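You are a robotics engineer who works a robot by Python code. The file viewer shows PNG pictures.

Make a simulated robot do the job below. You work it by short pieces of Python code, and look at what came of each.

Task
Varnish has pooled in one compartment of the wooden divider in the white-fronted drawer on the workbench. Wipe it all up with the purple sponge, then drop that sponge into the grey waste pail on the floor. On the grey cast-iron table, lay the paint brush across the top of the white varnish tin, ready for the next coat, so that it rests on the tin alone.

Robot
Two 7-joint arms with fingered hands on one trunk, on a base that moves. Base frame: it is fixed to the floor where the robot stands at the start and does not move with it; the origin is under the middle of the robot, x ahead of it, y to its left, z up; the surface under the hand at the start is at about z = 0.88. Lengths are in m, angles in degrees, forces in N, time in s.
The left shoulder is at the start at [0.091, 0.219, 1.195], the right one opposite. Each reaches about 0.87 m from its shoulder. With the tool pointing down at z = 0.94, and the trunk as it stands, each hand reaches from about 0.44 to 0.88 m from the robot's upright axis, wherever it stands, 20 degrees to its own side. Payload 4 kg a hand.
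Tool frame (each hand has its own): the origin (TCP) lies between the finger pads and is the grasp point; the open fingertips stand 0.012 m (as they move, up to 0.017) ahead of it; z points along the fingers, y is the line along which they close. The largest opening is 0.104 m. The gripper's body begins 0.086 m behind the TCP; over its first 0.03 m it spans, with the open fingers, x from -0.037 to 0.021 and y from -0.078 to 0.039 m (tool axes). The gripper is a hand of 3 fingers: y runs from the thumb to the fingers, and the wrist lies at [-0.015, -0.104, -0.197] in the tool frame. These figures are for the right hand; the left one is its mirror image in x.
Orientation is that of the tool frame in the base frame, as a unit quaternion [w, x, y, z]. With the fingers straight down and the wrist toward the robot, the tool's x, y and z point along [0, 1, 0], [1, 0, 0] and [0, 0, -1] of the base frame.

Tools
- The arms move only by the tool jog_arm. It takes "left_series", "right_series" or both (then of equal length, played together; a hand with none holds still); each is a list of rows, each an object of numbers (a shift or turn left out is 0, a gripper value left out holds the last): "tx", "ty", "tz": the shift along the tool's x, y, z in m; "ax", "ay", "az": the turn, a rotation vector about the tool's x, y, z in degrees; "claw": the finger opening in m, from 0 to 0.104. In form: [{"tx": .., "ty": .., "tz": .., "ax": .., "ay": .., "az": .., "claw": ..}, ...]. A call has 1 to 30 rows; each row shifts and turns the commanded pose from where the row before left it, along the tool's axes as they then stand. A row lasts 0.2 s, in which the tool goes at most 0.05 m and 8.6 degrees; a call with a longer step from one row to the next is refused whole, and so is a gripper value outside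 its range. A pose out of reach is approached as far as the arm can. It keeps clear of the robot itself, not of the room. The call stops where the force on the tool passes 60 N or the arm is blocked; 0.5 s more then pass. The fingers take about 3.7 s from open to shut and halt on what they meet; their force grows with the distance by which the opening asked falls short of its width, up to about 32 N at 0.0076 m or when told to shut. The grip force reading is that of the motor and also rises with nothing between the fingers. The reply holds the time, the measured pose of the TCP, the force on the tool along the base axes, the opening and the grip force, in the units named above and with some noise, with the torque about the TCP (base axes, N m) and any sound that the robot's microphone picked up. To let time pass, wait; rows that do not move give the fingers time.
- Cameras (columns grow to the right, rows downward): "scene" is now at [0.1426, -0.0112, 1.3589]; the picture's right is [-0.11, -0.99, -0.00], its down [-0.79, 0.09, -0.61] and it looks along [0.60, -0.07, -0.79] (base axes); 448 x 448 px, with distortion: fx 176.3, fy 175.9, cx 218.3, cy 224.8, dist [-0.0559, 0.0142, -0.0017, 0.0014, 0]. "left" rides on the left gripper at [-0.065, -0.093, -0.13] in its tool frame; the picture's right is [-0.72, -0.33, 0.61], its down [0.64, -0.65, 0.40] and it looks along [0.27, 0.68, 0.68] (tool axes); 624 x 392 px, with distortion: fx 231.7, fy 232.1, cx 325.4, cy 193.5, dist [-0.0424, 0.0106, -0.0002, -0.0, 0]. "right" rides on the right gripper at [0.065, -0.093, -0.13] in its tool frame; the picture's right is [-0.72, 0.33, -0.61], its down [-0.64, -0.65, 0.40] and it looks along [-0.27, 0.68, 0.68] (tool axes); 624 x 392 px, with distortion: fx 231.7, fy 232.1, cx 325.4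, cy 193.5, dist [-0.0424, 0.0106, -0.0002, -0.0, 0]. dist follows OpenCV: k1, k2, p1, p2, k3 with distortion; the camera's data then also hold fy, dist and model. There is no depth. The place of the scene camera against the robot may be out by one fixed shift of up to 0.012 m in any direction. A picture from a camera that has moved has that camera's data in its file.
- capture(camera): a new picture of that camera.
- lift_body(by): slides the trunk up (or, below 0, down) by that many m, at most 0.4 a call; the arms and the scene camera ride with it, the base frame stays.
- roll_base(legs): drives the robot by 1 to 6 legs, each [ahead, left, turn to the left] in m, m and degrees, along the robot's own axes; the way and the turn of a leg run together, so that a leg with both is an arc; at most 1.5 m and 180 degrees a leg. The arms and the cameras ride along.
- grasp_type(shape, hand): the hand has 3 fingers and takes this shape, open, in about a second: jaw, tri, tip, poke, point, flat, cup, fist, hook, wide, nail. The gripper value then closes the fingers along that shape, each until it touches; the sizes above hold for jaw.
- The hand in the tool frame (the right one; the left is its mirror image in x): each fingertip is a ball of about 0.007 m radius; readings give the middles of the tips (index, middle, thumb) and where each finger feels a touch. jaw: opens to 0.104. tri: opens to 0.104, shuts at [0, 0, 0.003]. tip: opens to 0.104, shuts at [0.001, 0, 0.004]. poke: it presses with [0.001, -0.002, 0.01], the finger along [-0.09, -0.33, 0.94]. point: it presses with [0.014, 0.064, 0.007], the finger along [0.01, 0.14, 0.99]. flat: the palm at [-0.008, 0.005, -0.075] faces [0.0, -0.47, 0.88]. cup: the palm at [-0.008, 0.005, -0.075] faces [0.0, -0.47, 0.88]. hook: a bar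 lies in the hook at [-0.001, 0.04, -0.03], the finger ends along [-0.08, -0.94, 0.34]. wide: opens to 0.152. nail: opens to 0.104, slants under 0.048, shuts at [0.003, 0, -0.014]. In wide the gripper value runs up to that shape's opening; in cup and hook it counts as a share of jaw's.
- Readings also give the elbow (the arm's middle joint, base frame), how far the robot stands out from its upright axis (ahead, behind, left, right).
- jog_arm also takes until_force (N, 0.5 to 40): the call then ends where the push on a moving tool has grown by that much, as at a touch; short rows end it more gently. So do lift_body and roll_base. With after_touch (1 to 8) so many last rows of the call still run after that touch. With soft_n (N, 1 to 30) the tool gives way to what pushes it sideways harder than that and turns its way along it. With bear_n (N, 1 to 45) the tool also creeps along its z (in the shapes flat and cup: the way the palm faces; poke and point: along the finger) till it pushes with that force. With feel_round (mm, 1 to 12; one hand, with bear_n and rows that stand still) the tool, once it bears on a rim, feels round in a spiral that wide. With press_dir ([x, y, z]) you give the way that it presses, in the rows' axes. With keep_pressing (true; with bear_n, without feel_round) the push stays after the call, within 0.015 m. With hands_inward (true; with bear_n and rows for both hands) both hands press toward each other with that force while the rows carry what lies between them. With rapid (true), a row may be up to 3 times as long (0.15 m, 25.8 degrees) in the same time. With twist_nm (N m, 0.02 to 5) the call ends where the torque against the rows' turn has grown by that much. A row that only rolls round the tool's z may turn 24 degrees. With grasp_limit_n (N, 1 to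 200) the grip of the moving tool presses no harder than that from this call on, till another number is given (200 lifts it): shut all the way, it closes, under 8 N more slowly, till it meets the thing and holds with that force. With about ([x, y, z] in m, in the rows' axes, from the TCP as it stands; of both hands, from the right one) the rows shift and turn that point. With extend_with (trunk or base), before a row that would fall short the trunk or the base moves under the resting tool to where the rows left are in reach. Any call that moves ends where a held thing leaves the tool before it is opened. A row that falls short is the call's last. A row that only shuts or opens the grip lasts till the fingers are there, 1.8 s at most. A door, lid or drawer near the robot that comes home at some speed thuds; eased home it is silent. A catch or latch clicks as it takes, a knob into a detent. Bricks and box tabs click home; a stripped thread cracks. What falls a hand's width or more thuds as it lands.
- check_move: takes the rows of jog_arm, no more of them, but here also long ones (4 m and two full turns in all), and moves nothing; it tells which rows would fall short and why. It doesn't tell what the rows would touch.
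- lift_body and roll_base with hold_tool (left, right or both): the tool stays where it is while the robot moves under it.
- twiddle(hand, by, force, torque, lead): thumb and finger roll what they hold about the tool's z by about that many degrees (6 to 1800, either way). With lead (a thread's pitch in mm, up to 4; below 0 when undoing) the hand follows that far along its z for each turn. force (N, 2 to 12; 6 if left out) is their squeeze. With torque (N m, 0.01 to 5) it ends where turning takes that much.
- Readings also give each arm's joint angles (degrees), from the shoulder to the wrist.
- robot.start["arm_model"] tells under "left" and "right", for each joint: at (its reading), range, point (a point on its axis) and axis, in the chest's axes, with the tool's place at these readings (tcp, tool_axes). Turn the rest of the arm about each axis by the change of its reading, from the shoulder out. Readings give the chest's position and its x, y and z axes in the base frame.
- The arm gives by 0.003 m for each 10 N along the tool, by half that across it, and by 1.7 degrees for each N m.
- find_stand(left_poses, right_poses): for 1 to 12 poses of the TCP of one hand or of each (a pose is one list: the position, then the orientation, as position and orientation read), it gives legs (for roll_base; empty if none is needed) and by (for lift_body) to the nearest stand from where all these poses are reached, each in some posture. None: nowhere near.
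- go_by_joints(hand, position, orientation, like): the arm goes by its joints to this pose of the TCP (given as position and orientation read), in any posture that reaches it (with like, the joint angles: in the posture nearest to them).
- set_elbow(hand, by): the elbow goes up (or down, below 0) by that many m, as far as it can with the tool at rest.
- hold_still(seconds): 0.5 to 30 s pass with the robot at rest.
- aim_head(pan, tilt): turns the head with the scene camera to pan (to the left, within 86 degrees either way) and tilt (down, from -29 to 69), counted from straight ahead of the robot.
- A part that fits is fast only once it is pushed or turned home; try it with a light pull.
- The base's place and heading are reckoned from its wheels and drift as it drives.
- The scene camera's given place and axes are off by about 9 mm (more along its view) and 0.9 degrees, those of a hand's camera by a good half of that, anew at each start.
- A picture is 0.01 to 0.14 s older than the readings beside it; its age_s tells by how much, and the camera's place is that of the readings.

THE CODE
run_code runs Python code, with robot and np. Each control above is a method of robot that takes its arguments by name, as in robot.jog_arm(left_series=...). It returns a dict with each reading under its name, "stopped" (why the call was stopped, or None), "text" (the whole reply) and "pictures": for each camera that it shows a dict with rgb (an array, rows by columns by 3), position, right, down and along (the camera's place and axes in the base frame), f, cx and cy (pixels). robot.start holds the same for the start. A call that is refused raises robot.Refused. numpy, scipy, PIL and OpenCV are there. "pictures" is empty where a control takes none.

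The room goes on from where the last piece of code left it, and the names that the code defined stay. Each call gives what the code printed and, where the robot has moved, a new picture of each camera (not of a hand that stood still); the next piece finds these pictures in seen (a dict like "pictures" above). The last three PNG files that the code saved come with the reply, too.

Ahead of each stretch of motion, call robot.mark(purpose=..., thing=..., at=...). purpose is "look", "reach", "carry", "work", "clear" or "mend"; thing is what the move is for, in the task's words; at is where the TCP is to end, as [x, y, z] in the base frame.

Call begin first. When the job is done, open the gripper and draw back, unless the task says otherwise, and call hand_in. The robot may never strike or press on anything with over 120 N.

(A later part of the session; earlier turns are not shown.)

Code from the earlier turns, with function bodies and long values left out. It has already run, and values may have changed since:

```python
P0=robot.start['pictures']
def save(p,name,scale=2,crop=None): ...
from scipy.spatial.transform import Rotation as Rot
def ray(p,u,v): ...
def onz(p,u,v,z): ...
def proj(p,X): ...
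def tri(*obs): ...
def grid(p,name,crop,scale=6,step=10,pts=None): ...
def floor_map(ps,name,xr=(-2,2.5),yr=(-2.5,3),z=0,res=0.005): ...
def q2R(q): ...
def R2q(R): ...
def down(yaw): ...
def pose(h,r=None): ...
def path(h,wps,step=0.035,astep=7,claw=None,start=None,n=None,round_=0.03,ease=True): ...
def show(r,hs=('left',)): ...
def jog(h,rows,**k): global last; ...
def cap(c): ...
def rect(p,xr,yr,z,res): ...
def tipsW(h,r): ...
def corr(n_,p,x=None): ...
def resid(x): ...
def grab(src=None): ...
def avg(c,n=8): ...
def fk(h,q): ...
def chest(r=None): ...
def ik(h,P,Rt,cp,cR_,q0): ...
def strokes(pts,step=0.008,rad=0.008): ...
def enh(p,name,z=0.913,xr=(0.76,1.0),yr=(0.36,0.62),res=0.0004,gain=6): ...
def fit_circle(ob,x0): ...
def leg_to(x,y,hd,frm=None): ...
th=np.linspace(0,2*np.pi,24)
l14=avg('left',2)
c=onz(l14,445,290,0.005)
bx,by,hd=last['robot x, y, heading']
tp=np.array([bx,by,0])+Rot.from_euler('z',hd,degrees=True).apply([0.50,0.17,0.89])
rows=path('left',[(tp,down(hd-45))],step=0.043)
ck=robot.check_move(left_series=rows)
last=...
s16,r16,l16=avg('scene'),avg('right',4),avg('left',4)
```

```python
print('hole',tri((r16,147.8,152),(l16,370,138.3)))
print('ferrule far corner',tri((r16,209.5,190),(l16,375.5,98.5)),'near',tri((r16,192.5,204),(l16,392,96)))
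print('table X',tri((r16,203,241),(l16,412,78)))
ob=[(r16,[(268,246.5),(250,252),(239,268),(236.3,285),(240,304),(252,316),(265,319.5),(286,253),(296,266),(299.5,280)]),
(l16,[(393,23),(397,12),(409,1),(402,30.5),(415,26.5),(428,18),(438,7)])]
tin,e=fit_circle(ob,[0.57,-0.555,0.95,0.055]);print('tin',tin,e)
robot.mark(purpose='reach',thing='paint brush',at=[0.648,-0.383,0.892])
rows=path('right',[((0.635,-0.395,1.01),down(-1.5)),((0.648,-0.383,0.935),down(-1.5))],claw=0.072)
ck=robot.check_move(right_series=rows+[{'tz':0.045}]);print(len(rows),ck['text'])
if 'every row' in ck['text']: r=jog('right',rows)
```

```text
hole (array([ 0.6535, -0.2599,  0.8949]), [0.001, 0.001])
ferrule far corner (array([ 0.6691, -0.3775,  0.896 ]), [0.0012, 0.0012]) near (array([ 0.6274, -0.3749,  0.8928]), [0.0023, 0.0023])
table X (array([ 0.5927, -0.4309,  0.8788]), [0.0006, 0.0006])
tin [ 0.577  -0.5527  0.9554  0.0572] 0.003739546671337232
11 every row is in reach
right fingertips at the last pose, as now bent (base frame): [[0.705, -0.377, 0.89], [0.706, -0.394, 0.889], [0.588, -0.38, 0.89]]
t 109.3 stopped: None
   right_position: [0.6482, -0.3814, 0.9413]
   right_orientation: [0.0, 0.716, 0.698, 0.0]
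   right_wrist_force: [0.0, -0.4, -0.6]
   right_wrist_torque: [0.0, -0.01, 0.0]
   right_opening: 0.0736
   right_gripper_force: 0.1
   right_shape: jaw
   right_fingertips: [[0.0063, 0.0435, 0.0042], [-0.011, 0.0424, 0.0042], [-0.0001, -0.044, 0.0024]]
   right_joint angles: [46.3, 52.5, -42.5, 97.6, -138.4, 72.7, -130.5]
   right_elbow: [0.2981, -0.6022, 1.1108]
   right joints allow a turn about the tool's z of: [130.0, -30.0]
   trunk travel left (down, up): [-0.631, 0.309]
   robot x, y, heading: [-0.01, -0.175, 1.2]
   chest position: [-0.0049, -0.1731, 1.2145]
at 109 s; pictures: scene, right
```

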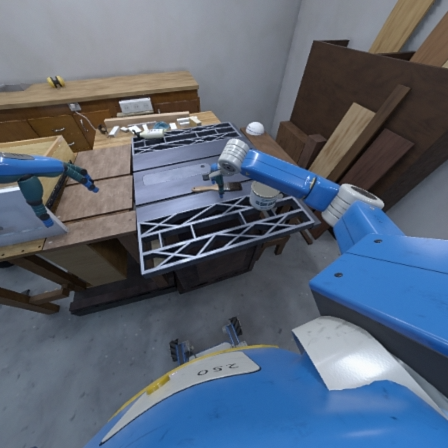

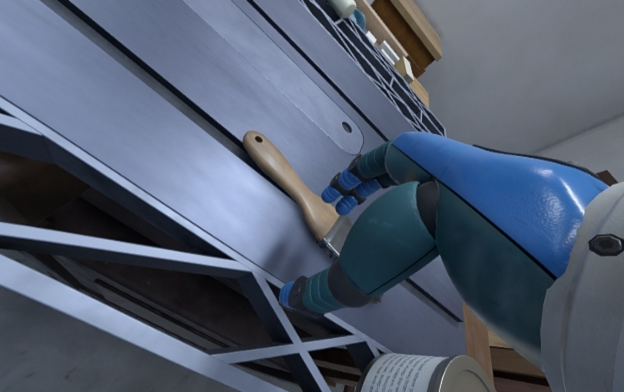

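```python
r17,l17=avg('right',4),avg('left',4)
raw=cap('right');p_,R_=pose('right',robot.start);off=R_.inv().apply(P0['right']['position']-p_)
print('tcp from cam',raw['position']-pose('right')[1].apply(off))
print(robot.check_move(right_series=[{'tz':0.0}])['text'],tipsW('right',last))
grid(r17,'a.png',(230,115,400,325),5,pts=tipsW('right',last))
_=floor_map([r16,r17,l17],'c.png',xr=(0.52,0.74),yr=(-0.52,-0.22),z=0.879,res=0.0005)
_=floor_map([r16,r17,l17],'b.png',xr=(0.52,0.74),yr=(-0.52,-0.22),z=0.888,res=0.0005)
```

```text
tcp from cam [ 0.6491 -0.3798  0.941 ]
every row is in reach
right fingertips at the last pose, as now bent (base frame): [[0.69, -0.377, 0.934], [0.69, -0.394, 0.934], [0.603, -0.381, 0.934]] [[ 0.6918 -0.3762  0.9371]
 [ 0.6903 -0.3935  0.9371]
 [ 0.6042 -0.3804  0.9389]]
at 109 s; pictures: scene, a.png, c.png, b.png
```

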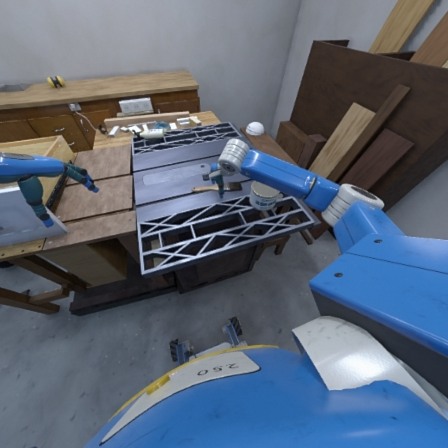

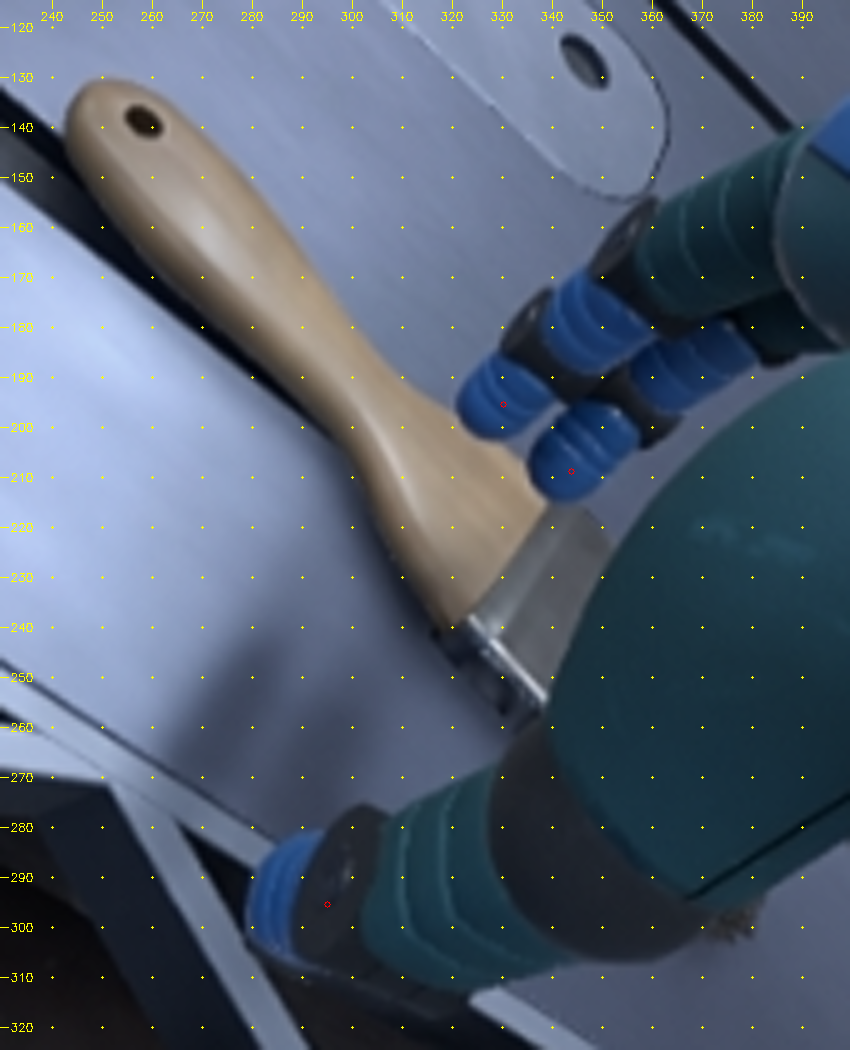

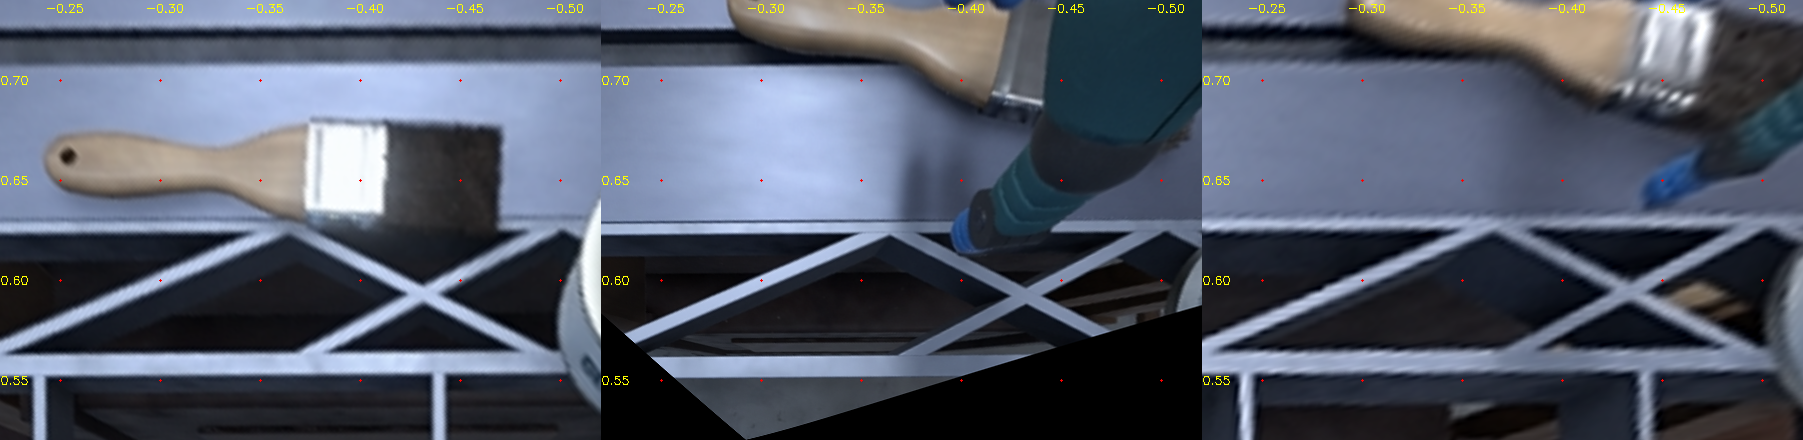

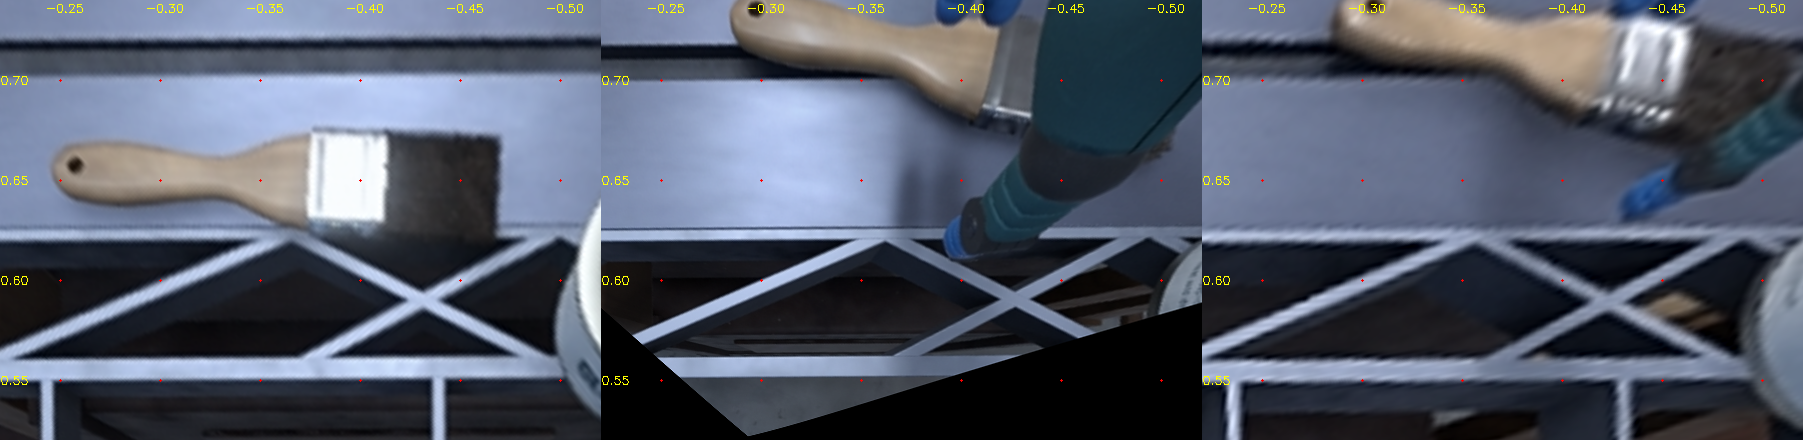

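```python
s18,r18,l18=avg('scene'),avg('right',4),avg('left',4)
print('change since last look',np.abs(r18['rgb'][120:260,235:340].astype(float)-r17['rgb'][120:260,235:340]).mean())
_=floor_map([s18,r18,l18],'c.png',xr=(0.56,0.8),yr=(-0.55,-0.25),z=0.891,res=0.0005)
ring=np.c_[tin[0]+tin[3]*np.cos(th),tin[1]+tin[3]*np.sin(th),np.full(24,tin[2])]
grid(l18,'b.png',(315,0,465,160),7,pts=ring)
grid(s18,'a.png',(180,140,300,220),10,pts=ring)
```

```text
change since last look 0.799750566893424
at 109 s; pictures: c.png, b.png, a.png
```

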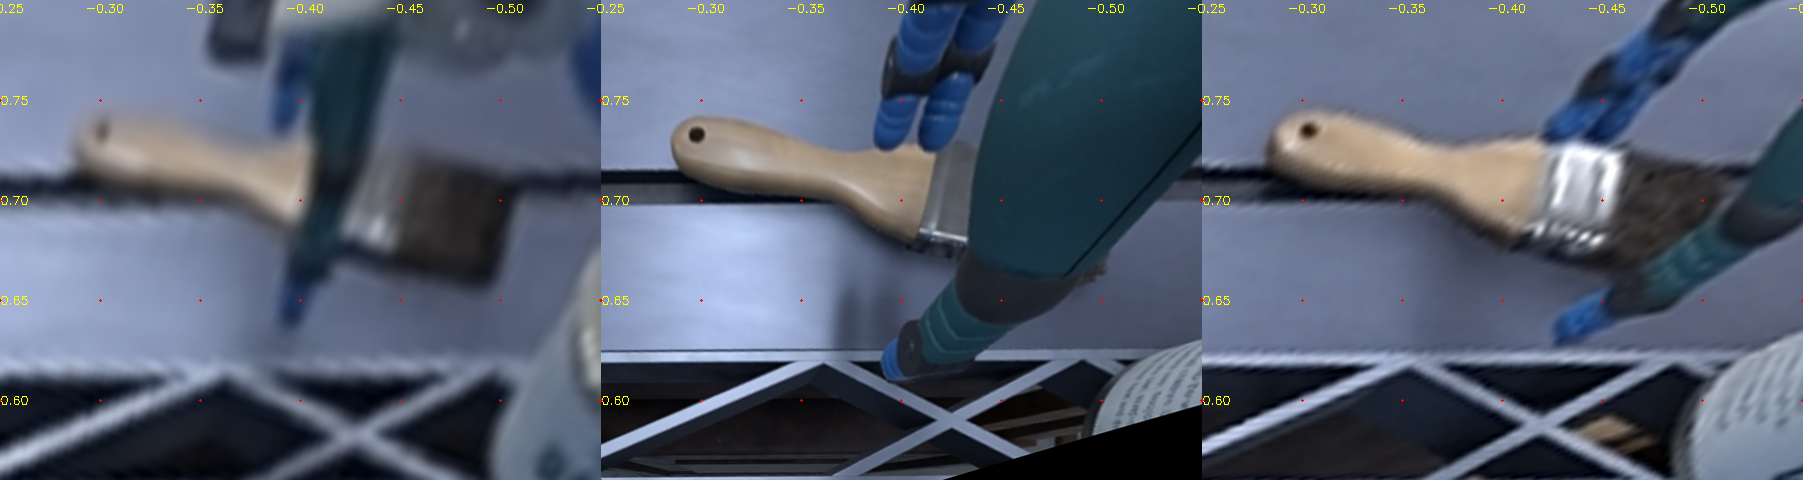

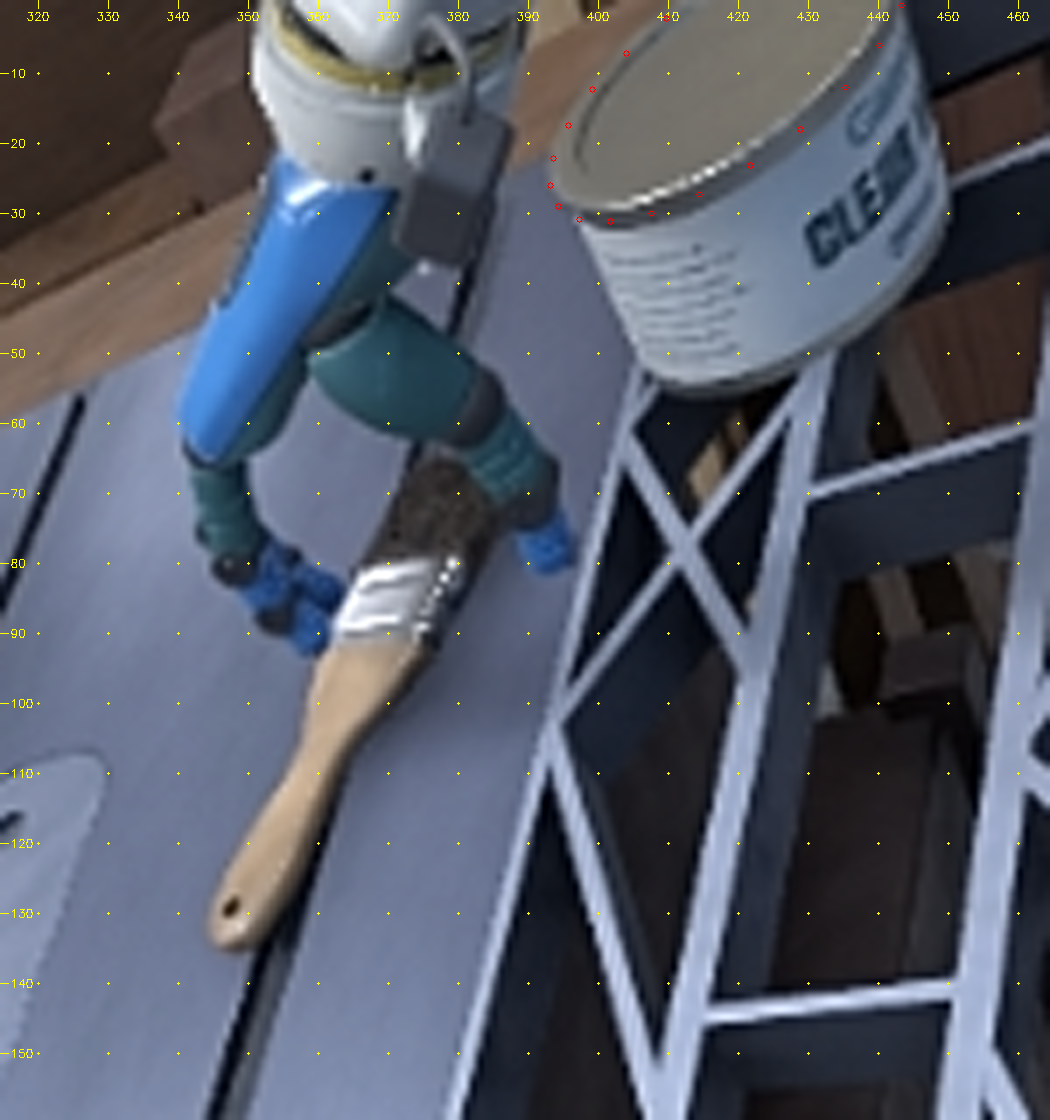

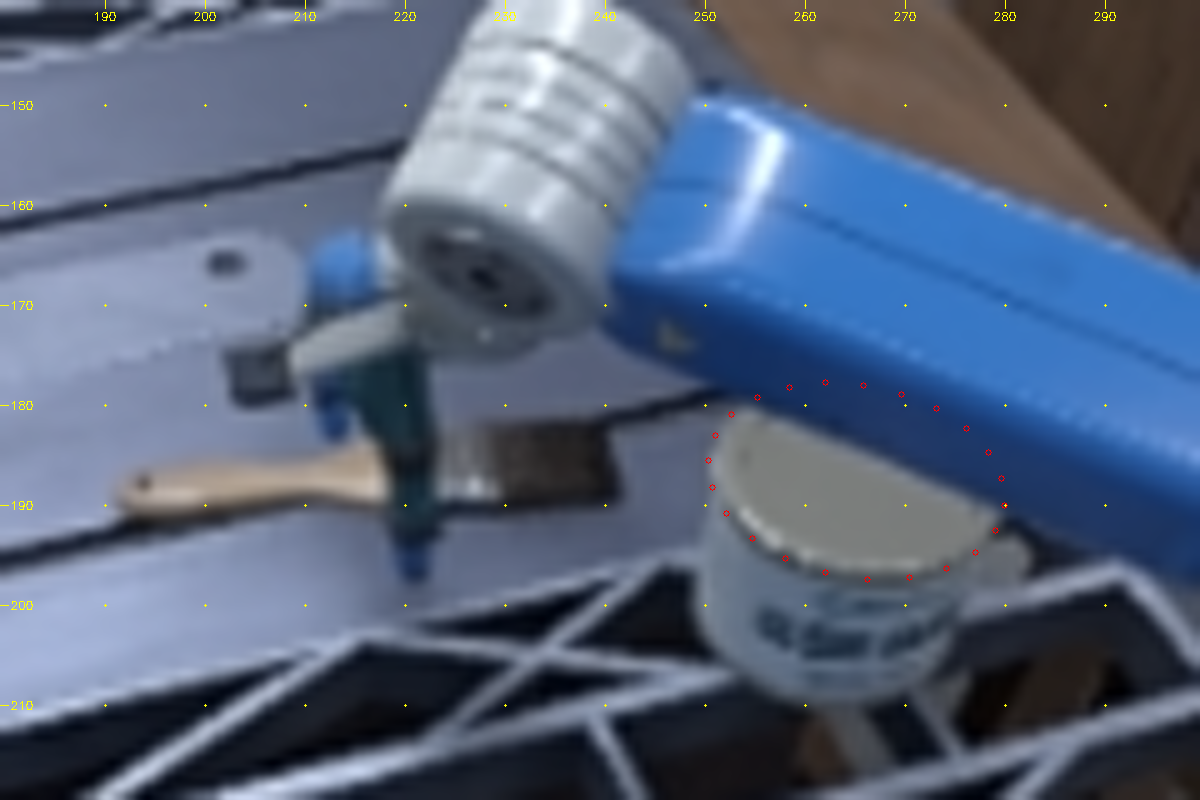

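```python
h,e=tri((r18,258.5,139),(l18,347.6,129.3),(s18,193.8,187.8));print('hole',h,e)
fn=onz(r18,323.5,238,0.894);ff=onz(r18,340,214,0.894);print(fn,ff,tri((r18,323.5,238),(l18,374,91)))
fc=(fn+ff)/2;ax=fc-h;ax[2]=0;ax/=np.linalg.norm(ax);yaw_b=np.degrees(np.arctan2(ax[0],-ax[1]));print(fc,yaw_b)
g=fc+0.008*ax;Rb=down(yaw_b)
robot.mark(purpose='reach',thing='paint brush',at=[float(g[0]),float(g[1]),0.892])
rows=path('right',[((g[0]-0.004,g[1]+0.002,0.93),Rb),((g[0],g[1],0.913),Rb)],step=0.02,round_=0.01)
ck=robot.check_move(right_series=rows+[{'tz':0.025}]);print(len(rows),ck['text'])
if 'every row' in ck['text'] and abs(yaw_b+12)<4:
    r=jog('right',rows)
    r19,l19=avg('right',3),avg('left',3)
    T=tipsW('right',last);T2=T.copy();T2[:,2]=0.887
    grid(r19,'a.png',(200,100,400,325),5,pts=np.r_[T,T2]);grid(l19,'b.png',(315,30,435,150),7,pts=np.r_[T,T2])
```

```text
hole [ 0.7296 -0.2989  0.8953] [0.001, 0.0007, 0.0009]
[ 0.6829 -0.4077  0.894 ] [ 0.7227 -0.4161  0.894 ] (array([ 0.6821, -0.4069,  0.8956]), [0.0002, 0.0002])
[ 0.7028 -0.4119  0.894 ] -13.312911282935739
6 every row is in reach
right fingertips at the last pose, as now bent (base frame): [[0.743, -0.424, 0.88], [0.739, -0.441, 0.88], [0.657, -0.41, 0.881]]
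t 110.9 stopped: None
   right_position: [0.7006, -0.4186, 0.9105]
   right_orientation: [-0.002, 0.785, 0.62, -0.002]
   right_wrist_force: [0.3, 0.2, 0.1]
   right_wrist_torque: [-0.03, 0.04, -0.01]
   right_opening: 0.0736
   right_gripper_force: 0.1
   right_shape: jaw
   right_fingertips: [[0.0063, 0.0435, 0.0042], [-0.011, 0.0424, 0.0042], [-0.0001, -0.044, 0.0024]]
   right_joint angles: [48.8, 46.8, -43.3, 81.7, -143.5, 70.6, -126.9]
   right_elbow: [0.3178, -0.5753, 1.1]
   right joints allow a turn about the tool's z of: [90.0, -30.0]
   trunk travel left (down, up): [-0.631, 0.309]
   robot x, y, heading: [-0.01, -0.175, 1.2]
   chest position: [-0.0048, -0.1731, 1.2142]
at 111 s; pictures: scene, right, a.png, b.png
```

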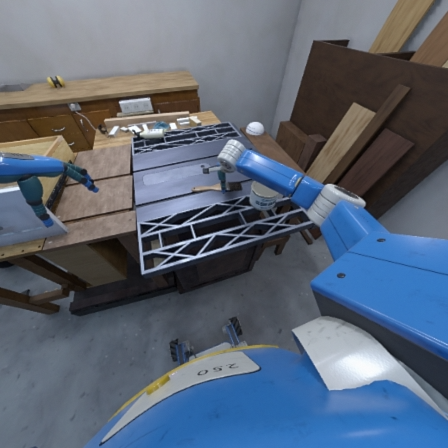

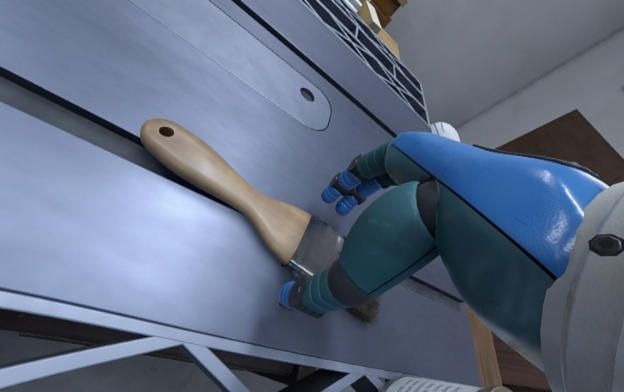

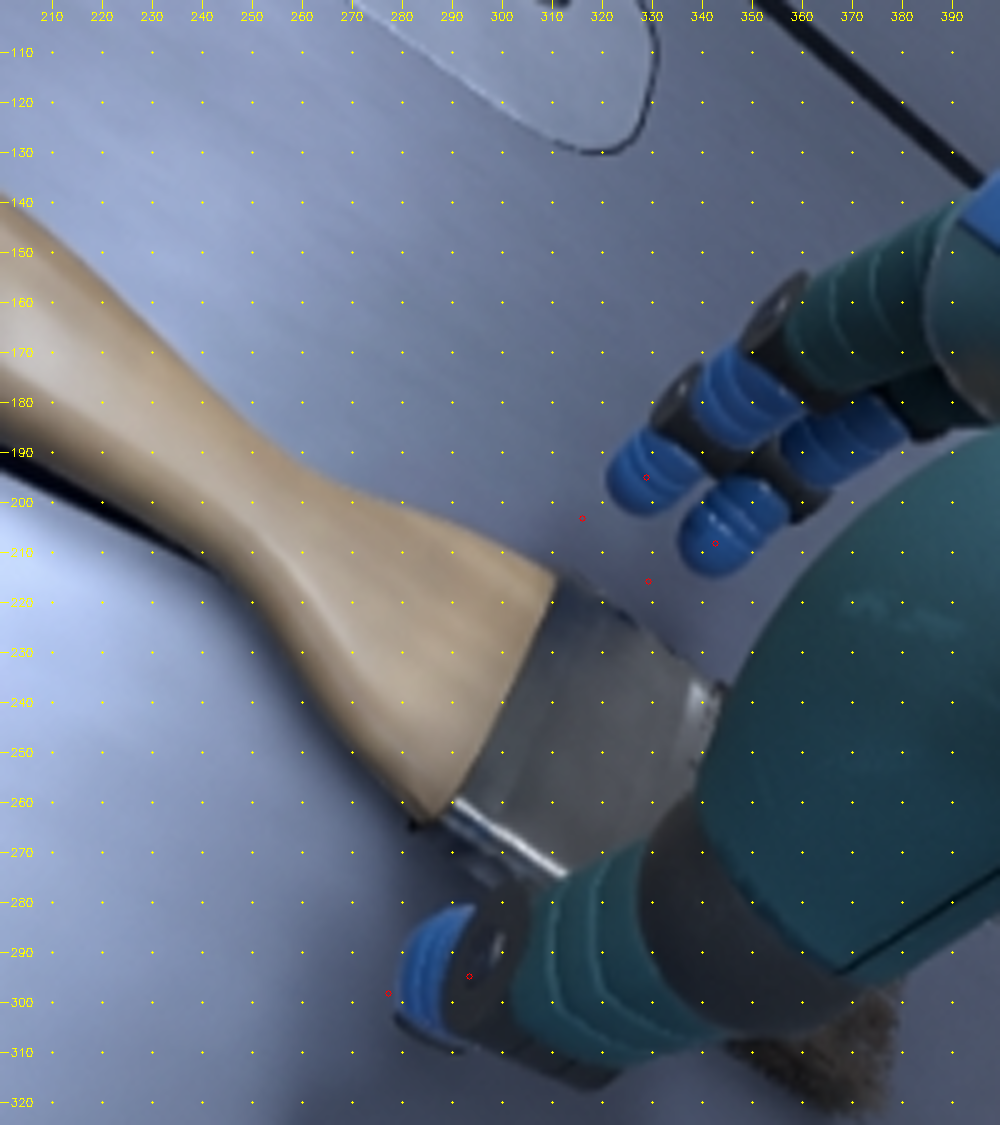

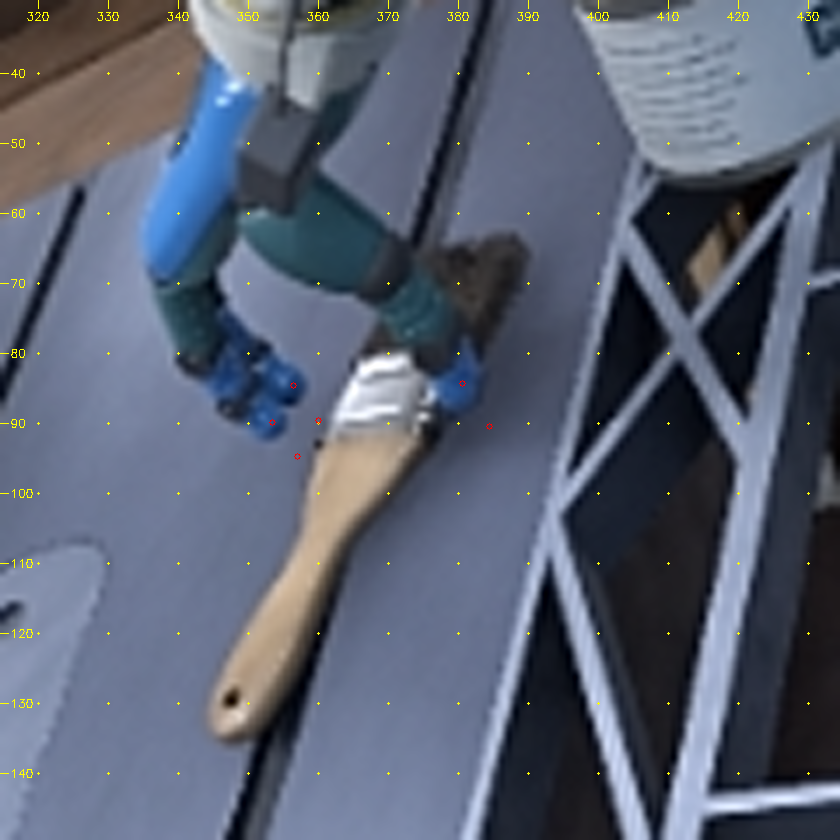

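```python
rows=[{'tz':0.005,'tx':-0.001},{'tz':0.005,'tx':-0.001},{'tz':0.004}]+[{'tz':0.0015}]*7
r=jog('right',rows,until_force=2.0)
z_touch=last['right_position'][2]
if z_touch<0.896:
    r=jog('right',[{'tz':-0.001},{'claw':0.0},{},{}],grasp_limit_n=10)
```

```text
t 113.0 stopped: stopped in row 8 (right hand): the force on the tool changed by as much as was asked; the commanded pose now lies on the row's line, as far along as the tool got
   right_position: [0.6989, -0.4222, 0.8921]
   right_orientation: [0.001, 0.785, 0.62, 0.0]
   right_wrist_force: [0.1, 0.5, 2.9]
   right_wrist_torque: [-0.03, -0.04, 0.02]
   right_opening: 0.0736
   right_gripper_force: 0.0
   right_shape: jaw
   right_fingertips: [[0.0063, 0.0435, 0.0042], [-0.011, 0.0424, 0.0042], [-0.0001, -0.044, 0.0024]]
   right_touch: [-, [-0.0079, 0.0428, 0.0121], -]
   right_joint angles: [47.6, 46.4, -44.2, 80.7, -144.6, 68.3, -126.4]
   right_elbow: [0.3132, -0.5765, 1.0905]
   right joints allow a turn about the tool's z of: [90.0, -30.0]
   trunk travel left (down, up): [-0.631, 0.309]
   robot x, y, heading: [-0.01, -0.175, 1.2]
   chest position: [-0.0051, -0.1729, 1.2142]
   stopped in row 8 (right hand): the force on the tool changed by as much as was asked; the commanded pose now lies on the row's line, as far along as the tool got
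t 115.2 stopped: None
   right_position: [0.6988, -0.4222, 0.8926]
   right_orientation: [0.0, 0.785, 0.62, -0.001]
   right_wrist_force: [-0.3, -0.4, 0.2]
   right_mean force: [0.23, -0.12, 0.31]
   right_wrist_torque: [-0.01, 0.03, -0.02]
   right_opening: 0.0457
   right_gripper_force: 10.1
   right_shape: jaw
   right_fingertips: [[0.0064, 0.028, 0.0047], [-0.0111, 0.0272, 0.0044], [0.0, -0.0332, 0.0036]]
   right_touch: [[0.0059, 0.0229, 0.004], [-0.0109, 0.0236, 0.0039], [0.0, -0.028, 0.0023]]
   right_joint angles: [47.7, 46.5, -44.1, 80.8, -144.4, 68.5, -126.5]
   right_elbow: [0.3139, -0.5748, 1.0933]
   right joints allow a turn about the tool's z of: [90.0, -30.0]
   trunk travel left (down, up): [-0.631, 0.309]
   robot x, y, heading: [-0.01, -0.175, 1.2]
   chest position: [-0.0047, -0.1731, 1.2142]
at 115 s; pictures: scene, right
```

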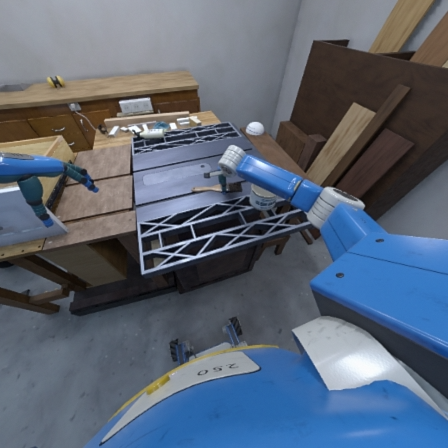

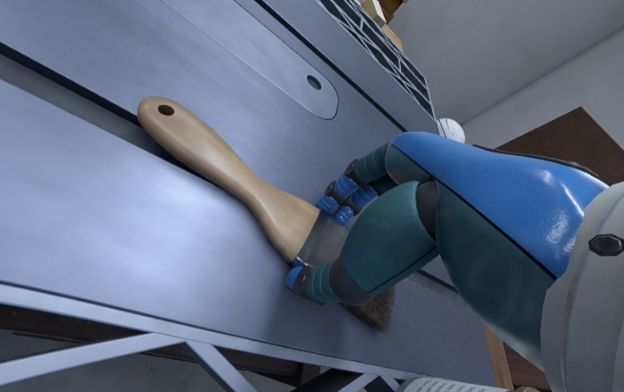

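```python
r20=avg('right',2)
Rb=pose('right')[1];Rp=down(-15)
tgt=np.array([tin[0],tin[1],0.0])+Rp.apply([-0.012,0.0025,0]);print(tgt)
robot.mark(purpose='carry',thing='paint brush onto the white varnish tin',at=[float(tgt[0]),float(tgt[1]),0.969])
rows=path('right',[((0.696,-0.424,1.005),down(-13.4)),((tgt[0]+0.01,tgt[1]+0.01,1.005),Rp),((tgt[0],tgt[1],0.988),Rp)],step=0.024,round_=0.03)
ck=robot.check_move(right_series=rows+[{'tz':0.025}]);print(len(rows),ck['text'])
if 'every row' in ck['text']:
    r=jog('right',rows)
    s21,r21,l21=avg('scene',4),avg('right',3),avg('left',3)
    grid(r21,'a.png',(120,80,420,392),3,step=20,pts=np.r_[ring,[tin[:3]]]);grid(l21,'b.png',(360,0,470,90),8,pts=ring)
```

```text
[ 0.5763 -0.5649  0.    ]
15 every row is in reach
right fingertips at the last pose, as now bent (base frame): [[0.606, -0.567, 0.959], [0.601, -0.583, 0.959], [0.545, -0.557, 0.96]]
t 118.7 stopped: None
   right_position: [0.5757, -0.5641, 0.9868]
   right_orientation: [0.002, 0.792, 0.61, 0.0]
   right_wrist_force: [0.2, -0.2, -2.2]
   right_wrist_torque: [-0.04, -0.04, 0.03]
   right_opening: 0.045
   right_gripper_force: 10.1
   right_shape: jaw
   right_fingertips: [[0.0064, 0.028, 0.0047], [-0.0111, 0.0272, 0.0044], [0.0013, -0.0332, 0.0031]]
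   right_touch: [[0.006, 0.0228, 0.0041], [-0.0108, 0.0227, 0.0045], [0.0013, -0.0281, 0.003]]
   right_joint angles: [27.4, 79.0, -26.0, 108.4, -126.1, 68.0, -128.2]
   right_elbow: [0.1823, -0.697, 1.1744]
   right joints allow a turn about the tool's z of: [320.0, -30.0]
   trunk travel left (down, up): [-0.631, 0.309]
   robot x, y, heading: [-0.01, -0.175, 1.2]
   chest position: [-0.0045, -0.173, 1.2156]
at 119 s; pictures: scene, right, a.png, b.png
```

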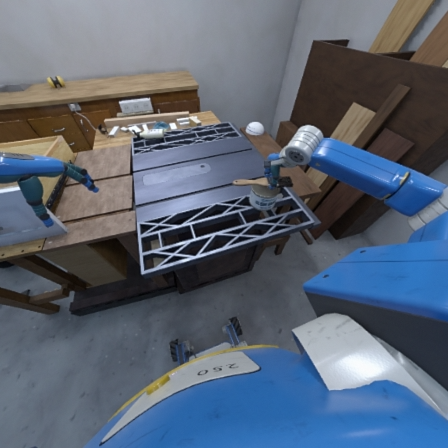

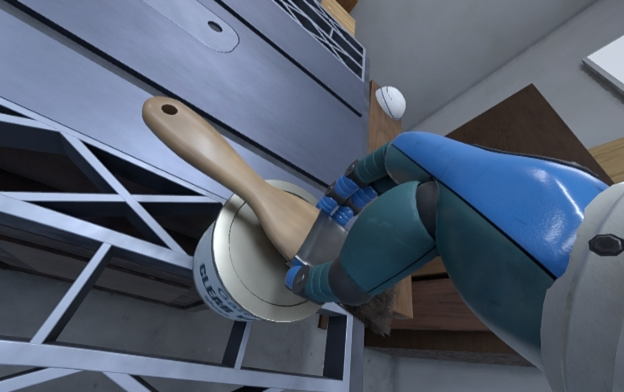

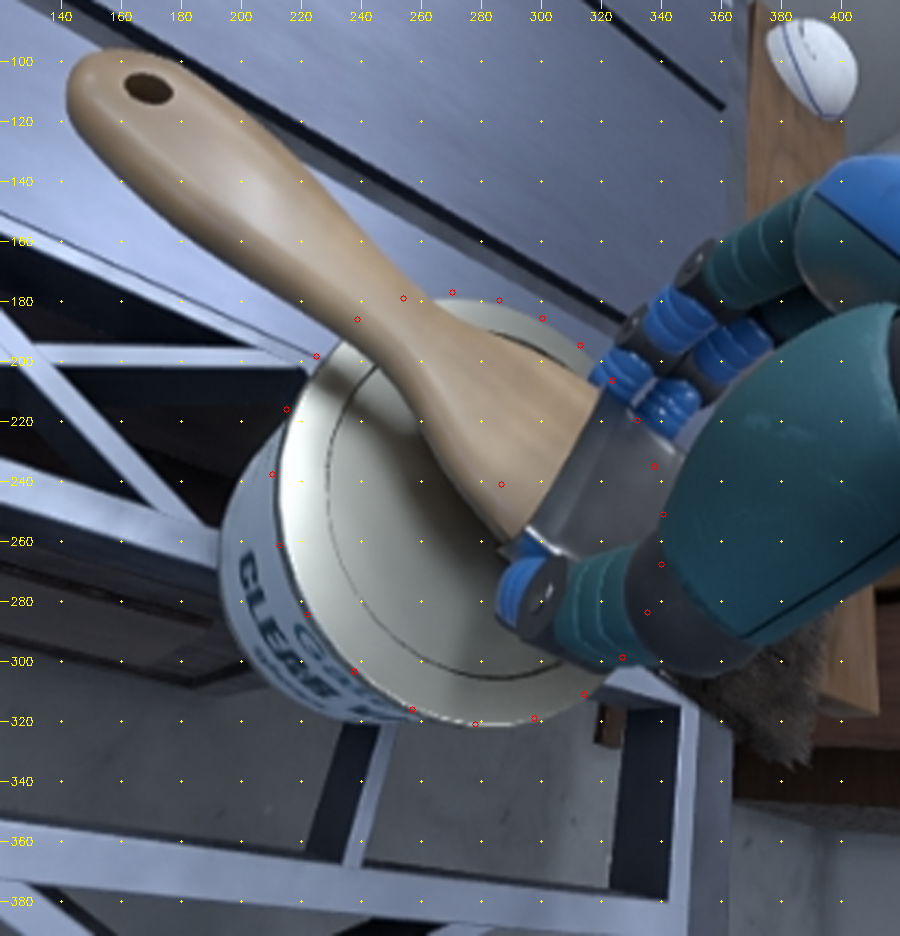

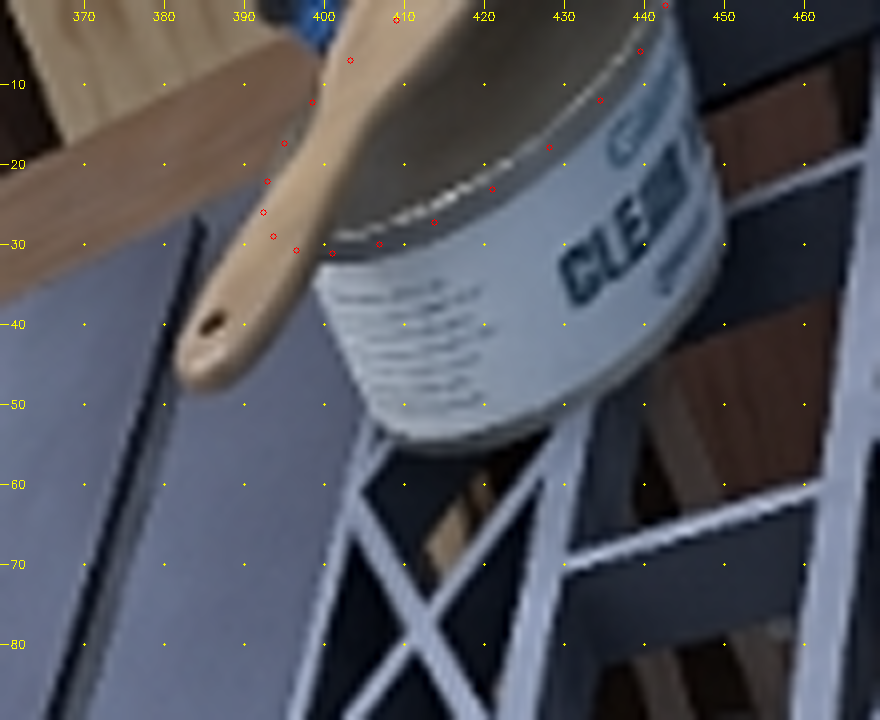

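```python
rows=[{'tz':0.004},{'tz':0.004},{'tz':0.003}]+[{'tz':0.0015}]*10
r=jog('right',rows,until_force=2.0)
```

```text
t 121.1 stopped: stopped in row 9 (right hand): the force on the tool changed by as much as was asked; the commanded pose now lies on the row's line, as far along as the tool got
   right_position: [0.5783, -0.5644, 0.9721]
   right_orientation: [0.001, 0.792, 0.61, 0.0]
   right_wrist_force: [0.8, 0.1, -0.4]
   right_wrist_torque: [-0.02, 0.01, 0.03]
   right_opening: 0.0443
   right_gripper_force: 9.7
   right_shape: jaw
   right_fingertips: [[0.0064, 0.028, 0.0047], [-0.0111, 0.0272, 0.0044], [-0.0021, -0.0334, 0.0031]]
   right_touch: [[0.0062, 0.0231, 0.0044], [-0.0109, 0.0235, 0.0045], [-0.0009, -0.0276, 0.0027]]
   right_joint angles: [26.9, 77.9, -27.1, 107.4, -127.6, 66.8, -128.1]
   right_elbow: [0.183, -0.6916, 1.165]
   right joints allow a turn about the tool's z of: [320.0, -30.0]
   trunk travel left (down, up): [-0.631, 0.309]
   robot x, y, heading: [-0.01, -0.175, 1.2]
   chest position: [-0.0048, -0.1728, 1.2156]
   stopped in row 9 (right hand): the force on the tool changed by as much as was asked; the commanded pose now lies on the row's line, as far along as the tool got
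at 121 s; pictures: scene, right
```

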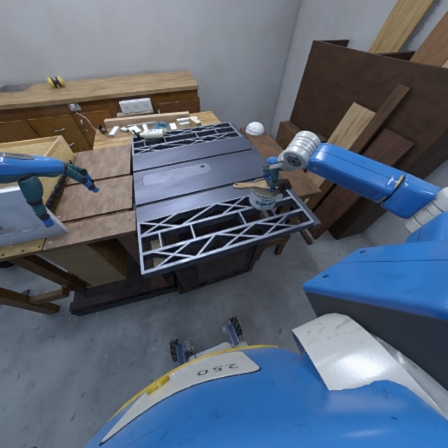

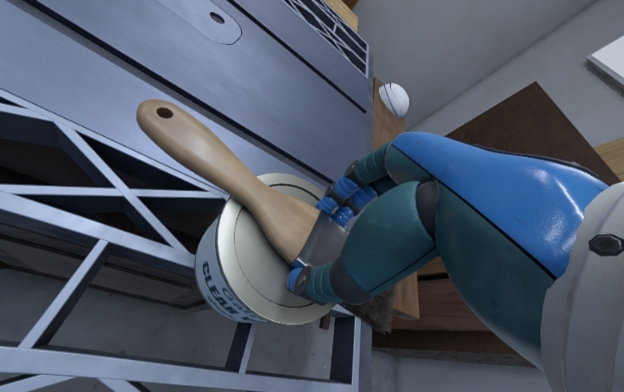

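```python
robot.mark(purpose='clear',thing='paint brush',at=[0.53,-0.55,1.14])
r=jog('right',[{'tz':0.0005},{'claw':0.07}])
```

```text
t 122.4 stopped: None
   right_position: [0.577, -0.5648, 0.9711]
   right_orientation: [0.002, 0.792, 0.61, 0.0]
   right_wrist_force: [0.6, 1.0, 1.4]
   right_wrist_torque: [-0.03, -0.03, 0.0]
   right_opening: 0.0732
   right_gripper_force: 0.1
   right_shape: jaw
   right_fingertips: [[0.0057, 0.0443, 0.0045], [-0.0118, 0.0417, 0.0044], [-0.0011, -0.0427, 0.0023]]
   right_touch: [-, [-0.0071, 0.0425, 0.0116], -]
   right_joint angles: [26.7, 77.9, -27.1, 107.6, -127.7, 66.7, -127.9]
   right_elbow: [0.1813, -0.6964, 1.1667]
   right joints allow a turn about the tool's z of: [320.0, -30.0]
   trunk travel left (down, up): [-0.631, 0.309]
   robot x, y, heading: [-0.01, -0.175, 1.2]
   chest position: [-0.0048, -0.1728, 1.2156]
at 122 s; pictures: scene, right
```

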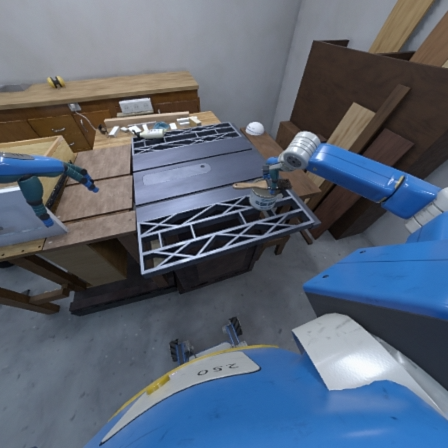

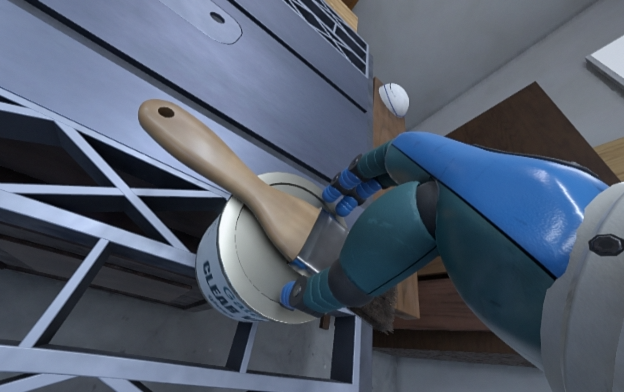

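```python
robot.mark(purpose='clear',thing='paint brush',at=[0.51,-0.58,1.16])
p,Rm=pose('right')
rows=path('right',[((p[0],p[1],1.05),Rm),((0.51,-0.58,1.16),Rm)],step=0.03)
for row in rows[2:]: row['claw']=0.104
ck=robot.check_move(right_series=rows);print(ck['text'])
if 'every row' in ck['text']:
    r=jog('right',rows)
    ra=avg('right',3)
    last=robot.hold_still(seconds=2)
    s22,r22,l22=avg('scene',4),avg('right',3),avg('left',3)
    print('picture change',np.abs(ra['rgb'].astype(float)-r22['rgb'])[150:350,120:330].mean())
    grid(r22,'a.png',(120,140,360,350),5,step=20,pts=ring);grid(l22,'b.png',(360,0,470,90),8,pts=ring);grid(s22,'c.png',(215,160,315,225),10)
```

```text
every row is in reach
right fingertips at the last pose, as now bent (base frame): [[0.554, -0.587, 1.156], [0.548, -0.603, 1.156], [0.468, -0.571, 1.157]]
t 125.3 stopped: None
   right_position: [0.5106, -0.5786, 1.16]
   right_orientation: [0.002, 0.792, 0.61, 0.0]
   right_wrist_force: [-0.6, 1.1, -0.4]
   right_wrist_torque: [0.02, -0.02, 0.03]
   right_opening: 0.0961
   right_gripper_force: 0.0
   right_shape: jaw
   right_fingertips: [[0.0056, 0.059, 0.003], [-0.0107, 0.06, 0.0047], [-0.0001, -0.0599, 0.0013]]
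   right_joint angles: [22.0, 104.0, -5.5, 114.7, -97.2, 72.0, -132.2]
   right_elbow: [0.1179, -0.7018, 1.3039]
   right joints allow a turn about the tool's z of: [320.0, -30.0]
   trunk travel left (down, up): [-0.631, 0.309]
   robot x, y, heading: [-0.01, -0.175, 1.2]
   chest position: [-0.0048, -0.173, 1.2159]
picture change 3.238579365079365
at 128 s; pictures: scene, right, a.png, b.png, c.png
```

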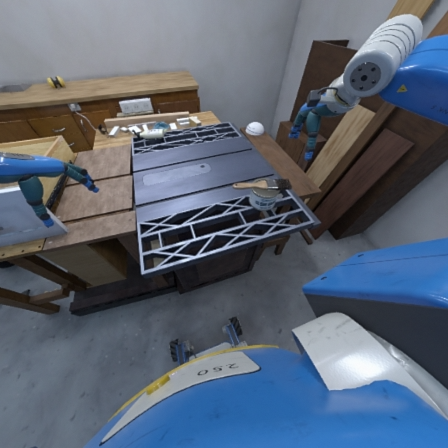

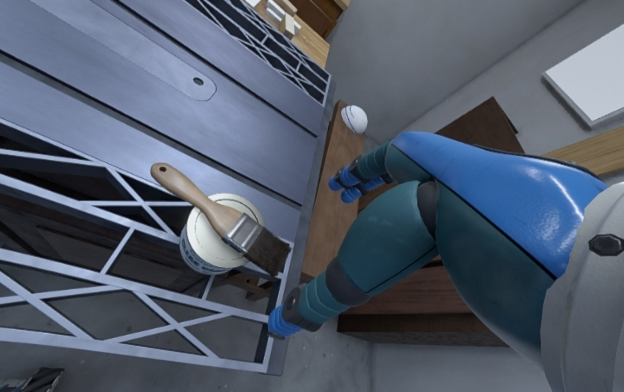

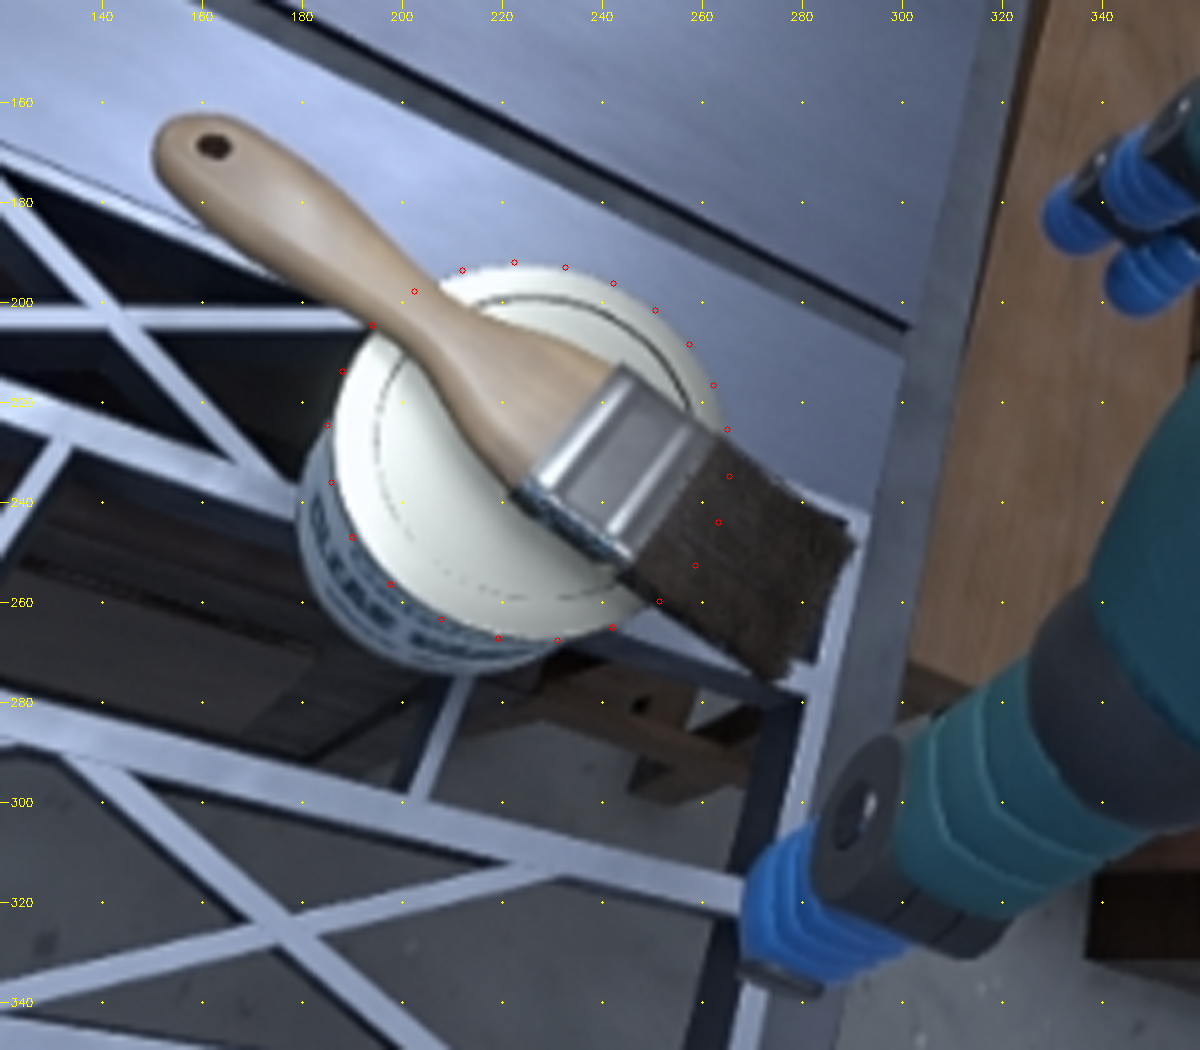

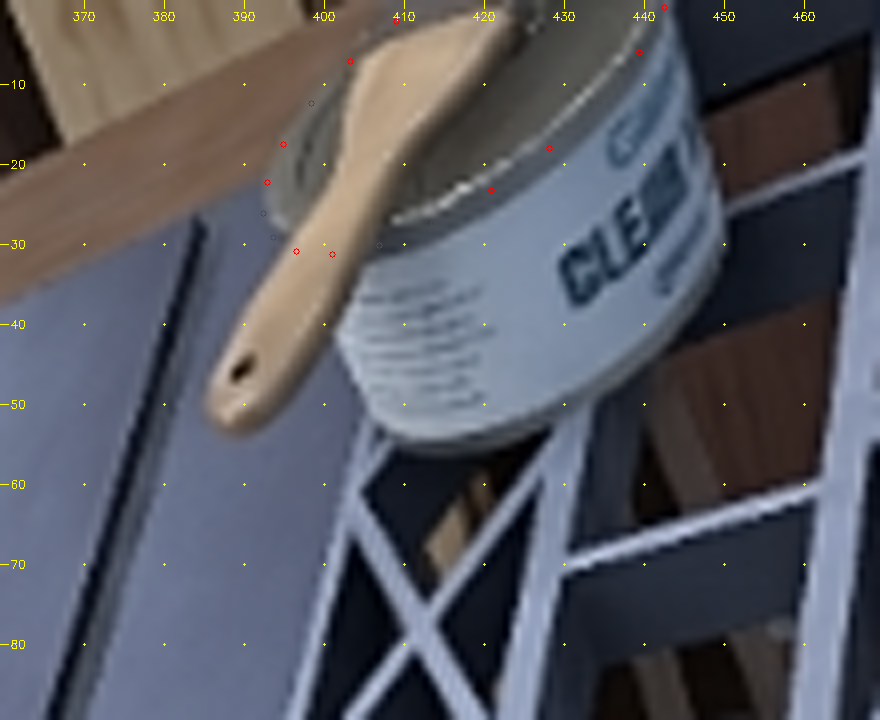

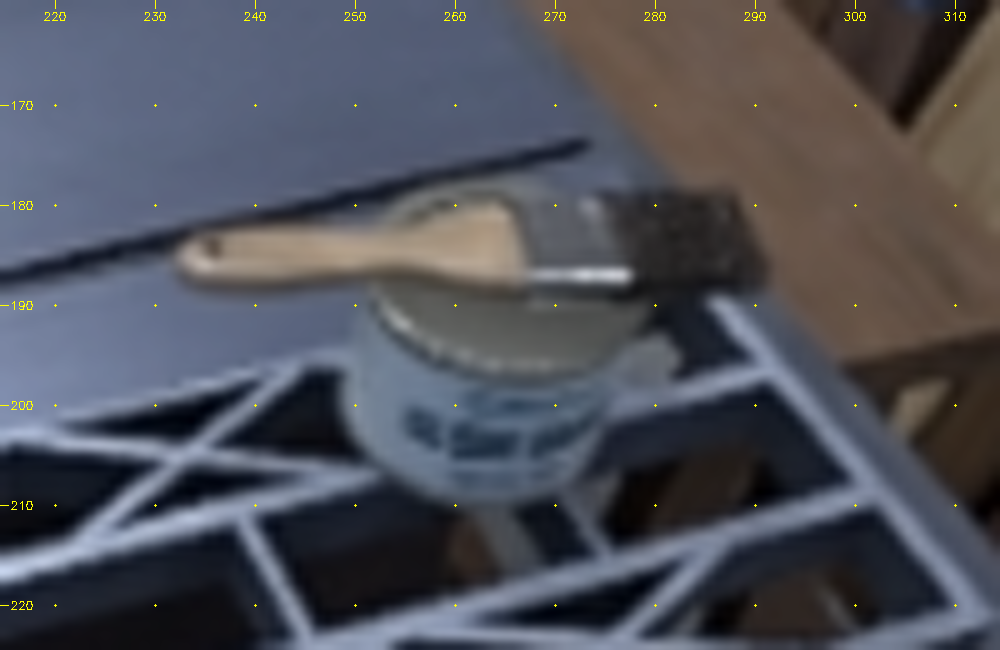

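Request:
hand_in()

```text
Handed in.
```

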